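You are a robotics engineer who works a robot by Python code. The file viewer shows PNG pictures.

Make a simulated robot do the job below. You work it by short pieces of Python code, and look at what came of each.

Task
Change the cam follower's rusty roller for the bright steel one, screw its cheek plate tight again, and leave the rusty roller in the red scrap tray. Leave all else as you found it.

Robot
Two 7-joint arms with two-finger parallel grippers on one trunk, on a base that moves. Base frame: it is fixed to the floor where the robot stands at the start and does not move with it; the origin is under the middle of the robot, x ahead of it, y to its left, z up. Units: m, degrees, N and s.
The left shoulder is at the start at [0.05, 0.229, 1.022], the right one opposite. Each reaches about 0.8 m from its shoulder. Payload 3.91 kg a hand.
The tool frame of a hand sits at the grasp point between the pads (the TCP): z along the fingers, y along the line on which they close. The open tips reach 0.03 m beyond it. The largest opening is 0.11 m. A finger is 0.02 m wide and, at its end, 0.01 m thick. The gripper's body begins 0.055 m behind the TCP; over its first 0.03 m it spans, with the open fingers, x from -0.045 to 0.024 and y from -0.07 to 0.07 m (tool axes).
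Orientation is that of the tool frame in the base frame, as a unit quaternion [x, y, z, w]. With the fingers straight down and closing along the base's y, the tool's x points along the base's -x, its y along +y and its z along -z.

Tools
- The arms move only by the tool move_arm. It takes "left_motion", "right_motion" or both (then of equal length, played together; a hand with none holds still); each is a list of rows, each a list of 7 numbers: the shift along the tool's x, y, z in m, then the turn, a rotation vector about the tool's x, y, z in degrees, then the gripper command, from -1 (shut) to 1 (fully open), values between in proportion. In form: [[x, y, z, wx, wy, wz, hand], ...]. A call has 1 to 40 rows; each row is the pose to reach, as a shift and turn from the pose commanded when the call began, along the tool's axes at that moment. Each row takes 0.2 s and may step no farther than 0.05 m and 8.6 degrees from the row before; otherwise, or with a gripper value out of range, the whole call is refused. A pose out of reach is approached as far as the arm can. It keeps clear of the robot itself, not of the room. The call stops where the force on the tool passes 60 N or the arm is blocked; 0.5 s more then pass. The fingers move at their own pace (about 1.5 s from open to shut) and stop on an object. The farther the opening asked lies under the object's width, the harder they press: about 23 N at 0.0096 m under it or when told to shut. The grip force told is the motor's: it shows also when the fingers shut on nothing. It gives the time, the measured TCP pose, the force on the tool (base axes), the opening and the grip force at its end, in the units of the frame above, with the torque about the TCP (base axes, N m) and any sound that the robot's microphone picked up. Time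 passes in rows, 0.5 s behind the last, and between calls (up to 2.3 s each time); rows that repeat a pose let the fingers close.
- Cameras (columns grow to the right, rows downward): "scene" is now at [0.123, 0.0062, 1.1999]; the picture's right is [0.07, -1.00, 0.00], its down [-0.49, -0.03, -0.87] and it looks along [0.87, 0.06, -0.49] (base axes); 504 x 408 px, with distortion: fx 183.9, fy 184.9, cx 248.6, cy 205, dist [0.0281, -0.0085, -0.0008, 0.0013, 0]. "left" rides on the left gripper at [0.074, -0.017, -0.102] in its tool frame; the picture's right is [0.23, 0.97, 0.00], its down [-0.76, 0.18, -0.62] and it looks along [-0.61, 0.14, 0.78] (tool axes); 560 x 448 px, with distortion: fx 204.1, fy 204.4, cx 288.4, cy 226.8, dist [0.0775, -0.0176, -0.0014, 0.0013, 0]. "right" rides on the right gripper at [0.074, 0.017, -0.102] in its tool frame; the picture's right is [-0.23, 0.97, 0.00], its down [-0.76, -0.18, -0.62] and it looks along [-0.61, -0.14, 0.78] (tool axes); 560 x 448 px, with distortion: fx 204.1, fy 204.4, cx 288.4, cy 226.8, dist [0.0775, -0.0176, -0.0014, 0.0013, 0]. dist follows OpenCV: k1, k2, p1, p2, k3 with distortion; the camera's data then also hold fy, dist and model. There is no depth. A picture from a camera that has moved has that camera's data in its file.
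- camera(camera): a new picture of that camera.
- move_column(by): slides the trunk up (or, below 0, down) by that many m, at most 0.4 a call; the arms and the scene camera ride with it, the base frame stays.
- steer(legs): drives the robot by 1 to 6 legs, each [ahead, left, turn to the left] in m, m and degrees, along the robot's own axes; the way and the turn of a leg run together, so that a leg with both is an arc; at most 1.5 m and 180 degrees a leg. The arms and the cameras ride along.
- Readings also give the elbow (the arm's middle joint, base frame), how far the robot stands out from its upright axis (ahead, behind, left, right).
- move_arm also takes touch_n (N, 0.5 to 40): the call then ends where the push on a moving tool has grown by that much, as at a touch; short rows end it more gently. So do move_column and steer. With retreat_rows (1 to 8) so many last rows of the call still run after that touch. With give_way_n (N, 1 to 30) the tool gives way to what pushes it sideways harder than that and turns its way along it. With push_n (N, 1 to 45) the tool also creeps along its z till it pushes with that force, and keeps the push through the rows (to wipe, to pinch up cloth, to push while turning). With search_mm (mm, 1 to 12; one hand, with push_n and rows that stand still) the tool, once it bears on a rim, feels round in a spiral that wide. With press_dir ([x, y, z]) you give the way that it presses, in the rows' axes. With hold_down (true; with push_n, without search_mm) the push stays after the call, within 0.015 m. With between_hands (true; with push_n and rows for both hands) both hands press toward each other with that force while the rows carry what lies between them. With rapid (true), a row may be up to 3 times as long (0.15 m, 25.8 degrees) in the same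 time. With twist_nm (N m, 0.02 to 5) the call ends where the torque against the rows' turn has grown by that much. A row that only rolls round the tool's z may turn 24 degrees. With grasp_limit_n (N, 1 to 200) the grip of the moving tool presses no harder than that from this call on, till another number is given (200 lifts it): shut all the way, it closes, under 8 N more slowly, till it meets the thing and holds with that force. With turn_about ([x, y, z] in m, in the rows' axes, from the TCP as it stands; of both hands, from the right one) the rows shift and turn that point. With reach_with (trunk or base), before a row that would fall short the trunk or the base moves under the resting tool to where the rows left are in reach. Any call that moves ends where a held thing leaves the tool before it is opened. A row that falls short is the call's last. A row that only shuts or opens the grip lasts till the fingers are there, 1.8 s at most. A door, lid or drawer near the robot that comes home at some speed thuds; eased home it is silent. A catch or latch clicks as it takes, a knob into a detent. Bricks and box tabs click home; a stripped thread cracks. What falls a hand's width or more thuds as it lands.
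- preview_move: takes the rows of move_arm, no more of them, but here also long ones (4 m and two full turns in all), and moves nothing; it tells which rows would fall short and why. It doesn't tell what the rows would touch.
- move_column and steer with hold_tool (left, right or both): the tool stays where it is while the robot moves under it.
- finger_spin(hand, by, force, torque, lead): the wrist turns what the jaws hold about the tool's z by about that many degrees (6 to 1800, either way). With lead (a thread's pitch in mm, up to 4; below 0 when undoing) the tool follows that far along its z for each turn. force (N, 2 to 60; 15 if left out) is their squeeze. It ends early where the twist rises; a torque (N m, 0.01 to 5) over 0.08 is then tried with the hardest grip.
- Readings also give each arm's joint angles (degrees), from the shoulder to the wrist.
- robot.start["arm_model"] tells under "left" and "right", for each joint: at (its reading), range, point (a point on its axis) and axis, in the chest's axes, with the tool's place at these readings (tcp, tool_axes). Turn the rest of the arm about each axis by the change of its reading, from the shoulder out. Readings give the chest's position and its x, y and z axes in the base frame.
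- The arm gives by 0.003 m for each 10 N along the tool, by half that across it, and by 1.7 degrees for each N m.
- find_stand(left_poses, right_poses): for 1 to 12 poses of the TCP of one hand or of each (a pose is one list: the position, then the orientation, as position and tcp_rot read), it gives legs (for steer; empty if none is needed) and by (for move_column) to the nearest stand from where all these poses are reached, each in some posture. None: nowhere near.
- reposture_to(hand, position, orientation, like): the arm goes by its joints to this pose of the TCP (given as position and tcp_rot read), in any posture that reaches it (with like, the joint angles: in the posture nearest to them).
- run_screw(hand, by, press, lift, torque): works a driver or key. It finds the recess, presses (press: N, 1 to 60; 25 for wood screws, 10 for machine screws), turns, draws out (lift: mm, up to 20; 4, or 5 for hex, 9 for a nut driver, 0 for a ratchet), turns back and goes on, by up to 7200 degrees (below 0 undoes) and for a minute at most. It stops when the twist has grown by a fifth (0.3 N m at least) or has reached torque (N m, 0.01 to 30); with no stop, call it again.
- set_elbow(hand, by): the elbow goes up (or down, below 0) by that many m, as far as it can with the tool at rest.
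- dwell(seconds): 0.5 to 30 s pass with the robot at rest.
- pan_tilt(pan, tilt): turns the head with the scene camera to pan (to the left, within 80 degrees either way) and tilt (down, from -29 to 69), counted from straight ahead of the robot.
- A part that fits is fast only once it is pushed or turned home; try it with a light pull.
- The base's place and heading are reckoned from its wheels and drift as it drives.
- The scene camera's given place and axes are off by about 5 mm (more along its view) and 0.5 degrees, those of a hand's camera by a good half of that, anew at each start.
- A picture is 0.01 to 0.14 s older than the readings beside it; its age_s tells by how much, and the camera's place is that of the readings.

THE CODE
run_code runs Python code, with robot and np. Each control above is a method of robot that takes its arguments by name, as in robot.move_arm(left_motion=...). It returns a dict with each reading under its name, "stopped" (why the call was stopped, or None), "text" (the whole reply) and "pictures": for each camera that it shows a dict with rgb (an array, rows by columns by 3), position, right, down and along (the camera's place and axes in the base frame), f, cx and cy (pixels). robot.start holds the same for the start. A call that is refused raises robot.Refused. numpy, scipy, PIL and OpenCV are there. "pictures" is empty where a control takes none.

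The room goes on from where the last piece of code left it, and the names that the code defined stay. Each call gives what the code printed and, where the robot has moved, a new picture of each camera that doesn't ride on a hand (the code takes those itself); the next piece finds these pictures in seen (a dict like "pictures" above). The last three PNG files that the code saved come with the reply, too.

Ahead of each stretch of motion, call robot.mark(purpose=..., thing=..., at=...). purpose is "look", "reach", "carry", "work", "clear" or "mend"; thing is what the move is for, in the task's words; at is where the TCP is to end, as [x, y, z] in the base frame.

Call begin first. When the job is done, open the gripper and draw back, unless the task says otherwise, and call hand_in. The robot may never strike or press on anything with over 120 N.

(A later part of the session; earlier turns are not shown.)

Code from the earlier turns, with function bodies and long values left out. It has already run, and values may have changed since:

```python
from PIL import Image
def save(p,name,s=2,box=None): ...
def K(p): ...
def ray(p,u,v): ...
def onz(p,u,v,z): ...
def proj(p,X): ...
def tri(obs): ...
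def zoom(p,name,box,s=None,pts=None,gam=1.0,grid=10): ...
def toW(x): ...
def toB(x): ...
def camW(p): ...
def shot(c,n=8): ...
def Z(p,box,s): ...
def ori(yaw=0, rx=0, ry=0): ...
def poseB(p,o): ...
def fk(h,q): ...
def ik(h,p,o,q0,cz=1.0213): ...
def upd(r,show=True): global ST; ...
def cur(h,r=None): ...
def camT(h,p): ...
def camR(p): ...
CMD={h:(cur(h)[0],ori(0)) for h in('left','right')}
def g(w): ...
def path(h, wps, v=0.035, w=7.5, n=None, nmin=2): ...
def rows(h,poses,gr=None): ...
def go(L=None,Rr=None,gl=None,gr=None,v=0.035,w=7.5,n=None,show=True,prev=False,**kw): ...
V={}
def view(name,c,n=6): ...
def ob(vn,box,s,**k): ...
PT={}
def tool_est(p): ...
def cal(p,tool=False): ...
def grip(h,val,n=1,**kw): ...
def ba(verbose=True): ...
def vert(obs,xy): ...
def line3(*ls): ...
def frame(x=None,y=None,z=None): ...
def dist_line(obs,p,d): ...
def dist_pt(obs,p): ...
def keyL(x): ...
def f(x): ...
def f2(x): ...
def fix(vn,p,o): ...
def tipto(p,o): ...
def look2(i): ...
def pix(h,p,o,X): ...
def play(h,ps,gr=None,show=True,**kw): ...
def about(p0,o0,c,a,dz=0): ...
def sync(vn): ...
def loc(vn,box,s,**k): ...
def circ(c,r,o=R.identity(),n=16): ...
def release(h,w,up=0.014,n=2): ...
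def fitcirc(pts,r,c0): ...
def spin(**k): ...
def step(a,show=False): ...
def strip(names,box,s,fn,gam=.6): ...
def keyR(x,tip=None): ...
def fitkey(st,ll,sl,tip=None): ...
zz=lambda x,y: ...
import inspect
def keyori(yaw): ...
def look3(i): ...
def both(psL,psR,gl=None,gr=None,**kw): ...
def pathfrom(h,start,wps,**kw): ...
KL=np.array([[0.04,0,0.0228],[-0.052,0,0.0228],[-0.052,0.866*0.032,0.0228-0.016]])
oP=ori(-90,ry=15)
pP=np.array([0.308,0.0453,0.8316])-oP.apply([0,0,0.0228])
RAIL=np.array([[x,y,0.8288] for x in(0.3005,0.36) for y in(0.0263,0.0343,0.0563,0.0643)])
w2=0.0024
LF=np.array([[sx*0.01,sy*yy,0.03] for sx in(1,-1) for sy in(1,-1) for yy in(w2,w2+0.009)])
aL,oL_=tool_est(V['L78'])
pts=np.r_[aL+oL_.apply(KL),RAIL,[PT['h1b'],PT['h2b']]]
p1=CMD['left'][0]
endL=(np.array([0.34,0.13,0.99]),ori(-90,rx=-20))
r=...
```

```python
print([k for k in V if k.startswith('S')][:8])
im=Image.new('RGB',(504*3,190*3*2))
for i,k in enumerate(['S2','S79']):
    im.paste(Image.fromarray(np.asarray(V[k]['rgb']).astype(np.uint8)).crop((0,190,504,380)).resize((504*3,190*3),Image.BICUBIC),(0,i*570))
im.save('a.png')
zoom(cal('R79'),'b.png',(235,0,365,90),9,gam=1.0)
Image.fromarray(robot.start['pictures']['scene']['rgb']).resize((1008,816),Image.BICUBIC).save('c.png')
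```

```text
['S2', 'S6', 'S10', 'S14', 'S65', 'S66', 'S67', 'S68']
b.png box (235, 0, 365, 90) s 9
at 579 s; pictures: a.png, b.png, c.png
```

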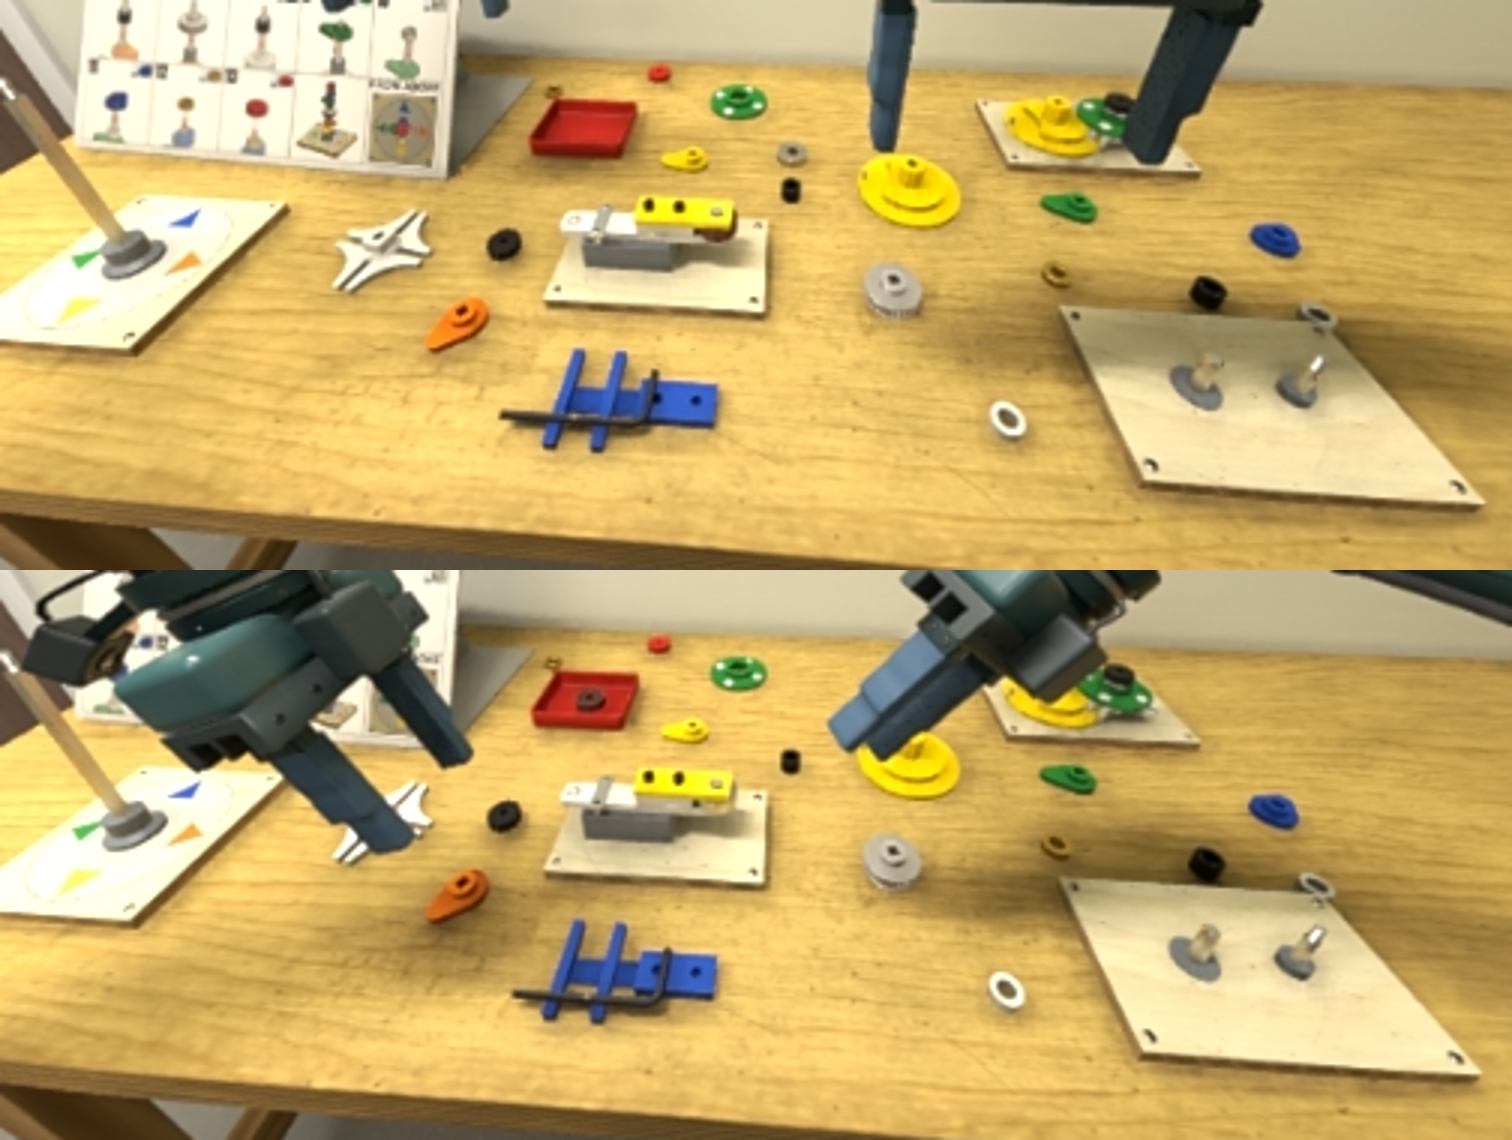

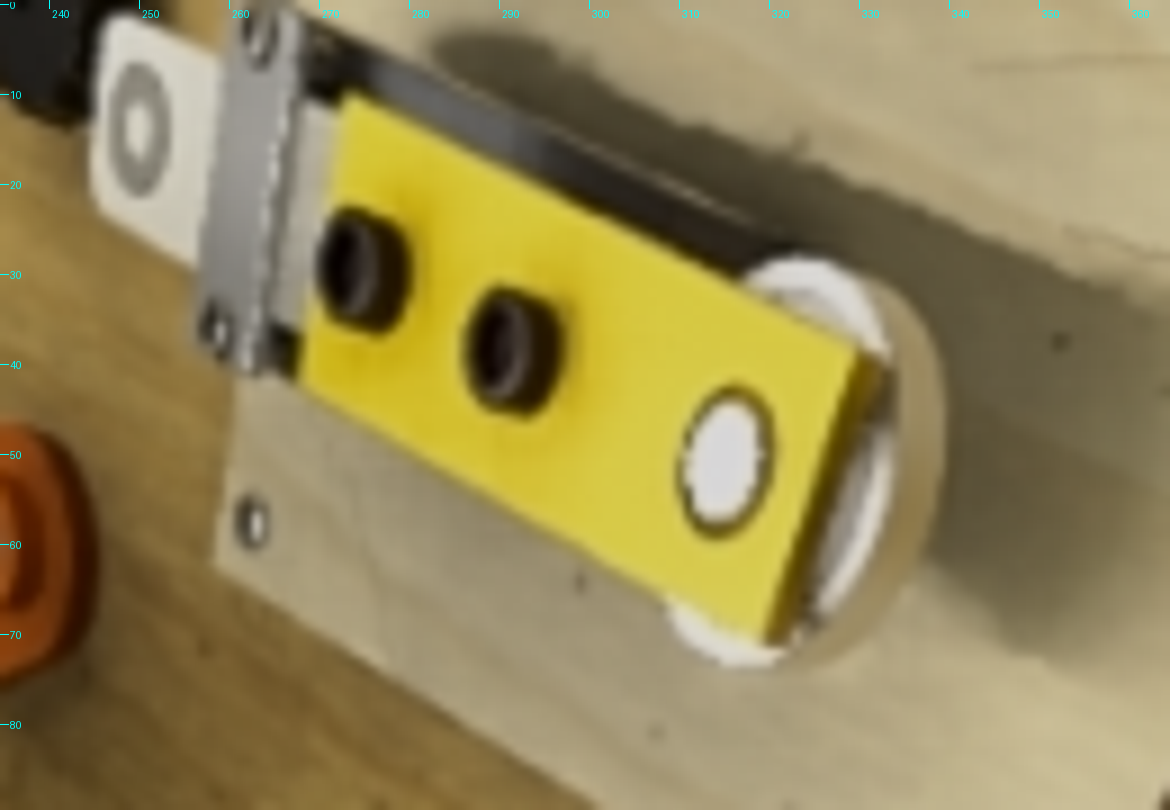

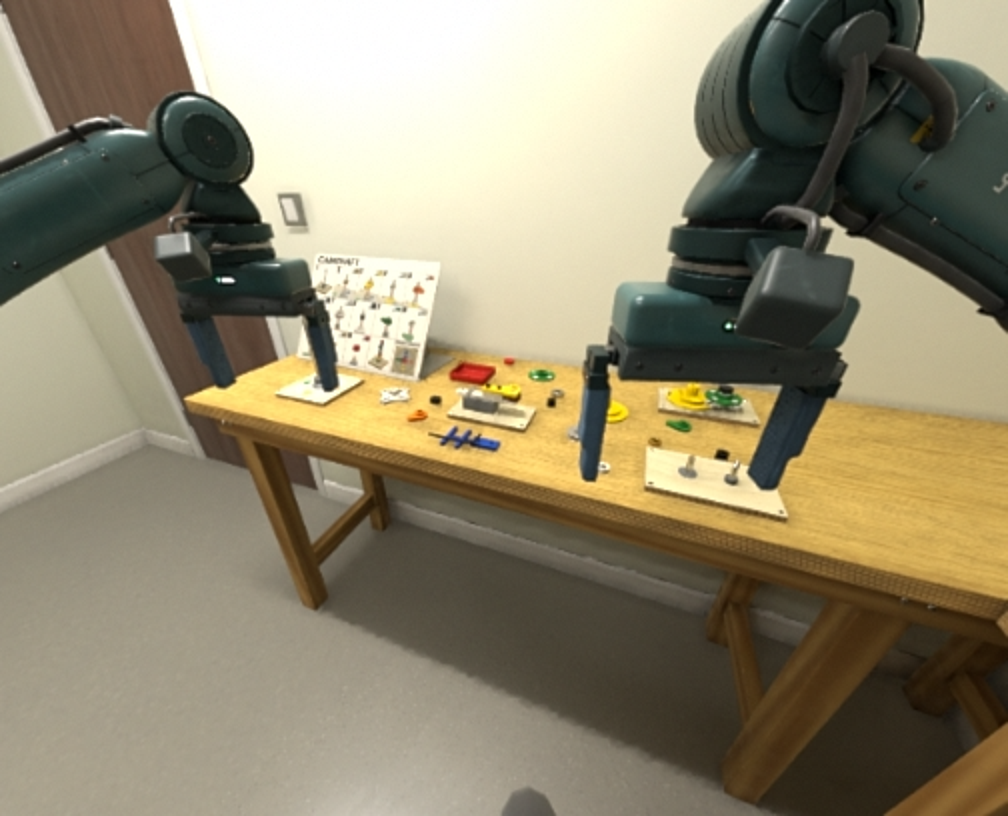

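```python
def cen(k,box,f):
    a=np.asarray(V[k]['rgb']).astype(float)[box[1]:box[3],box[0]:box[2]];m=f(a)
    from scipy.ndimage import binary_fill_holes
    m=binary_fill_holes(m);y,x=np.nonzero(m);return np.array([x.mean()+box[0],y.mean()+box[1]]).round(2)
red=lambda a:(a[...,0]>2.2*a[...,1]);grn=lambda a:a[...,1]>a[...,0]*1.05
for k in ['S2','S6','S10','S14','S79']:
    try: print(k,cen(k,(172,221,216,246),red),cen(k,(232,215,260,233),grn))
    except Exception as e: print(k,e)
z=Z(cal('S79'),(140,200,320,350),7)
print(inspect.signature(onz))
try: print(onz(*z(218,917),0.8313),onz(*z(578,815),0.8313),PT['klong'],PT['kshort'])
except Exception as e: print(onz(z(218,917),0.8313),onz(z(578,815),0.8313),PT['klong'],PT['kshort'])
```

```text
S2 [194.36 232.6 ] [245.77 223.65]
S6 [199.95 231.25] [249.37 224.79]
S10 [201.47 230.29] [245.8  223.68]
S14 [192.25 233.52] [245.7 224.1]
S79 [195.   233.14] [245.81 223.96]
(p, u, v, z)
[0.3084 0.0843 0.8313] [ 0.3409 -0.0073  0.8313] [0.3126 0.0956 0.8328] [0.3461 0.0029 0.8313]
at 579 s; pictures: none, as the robot has not moved
```

Request:
hand_in()

```text
Handed in.
```

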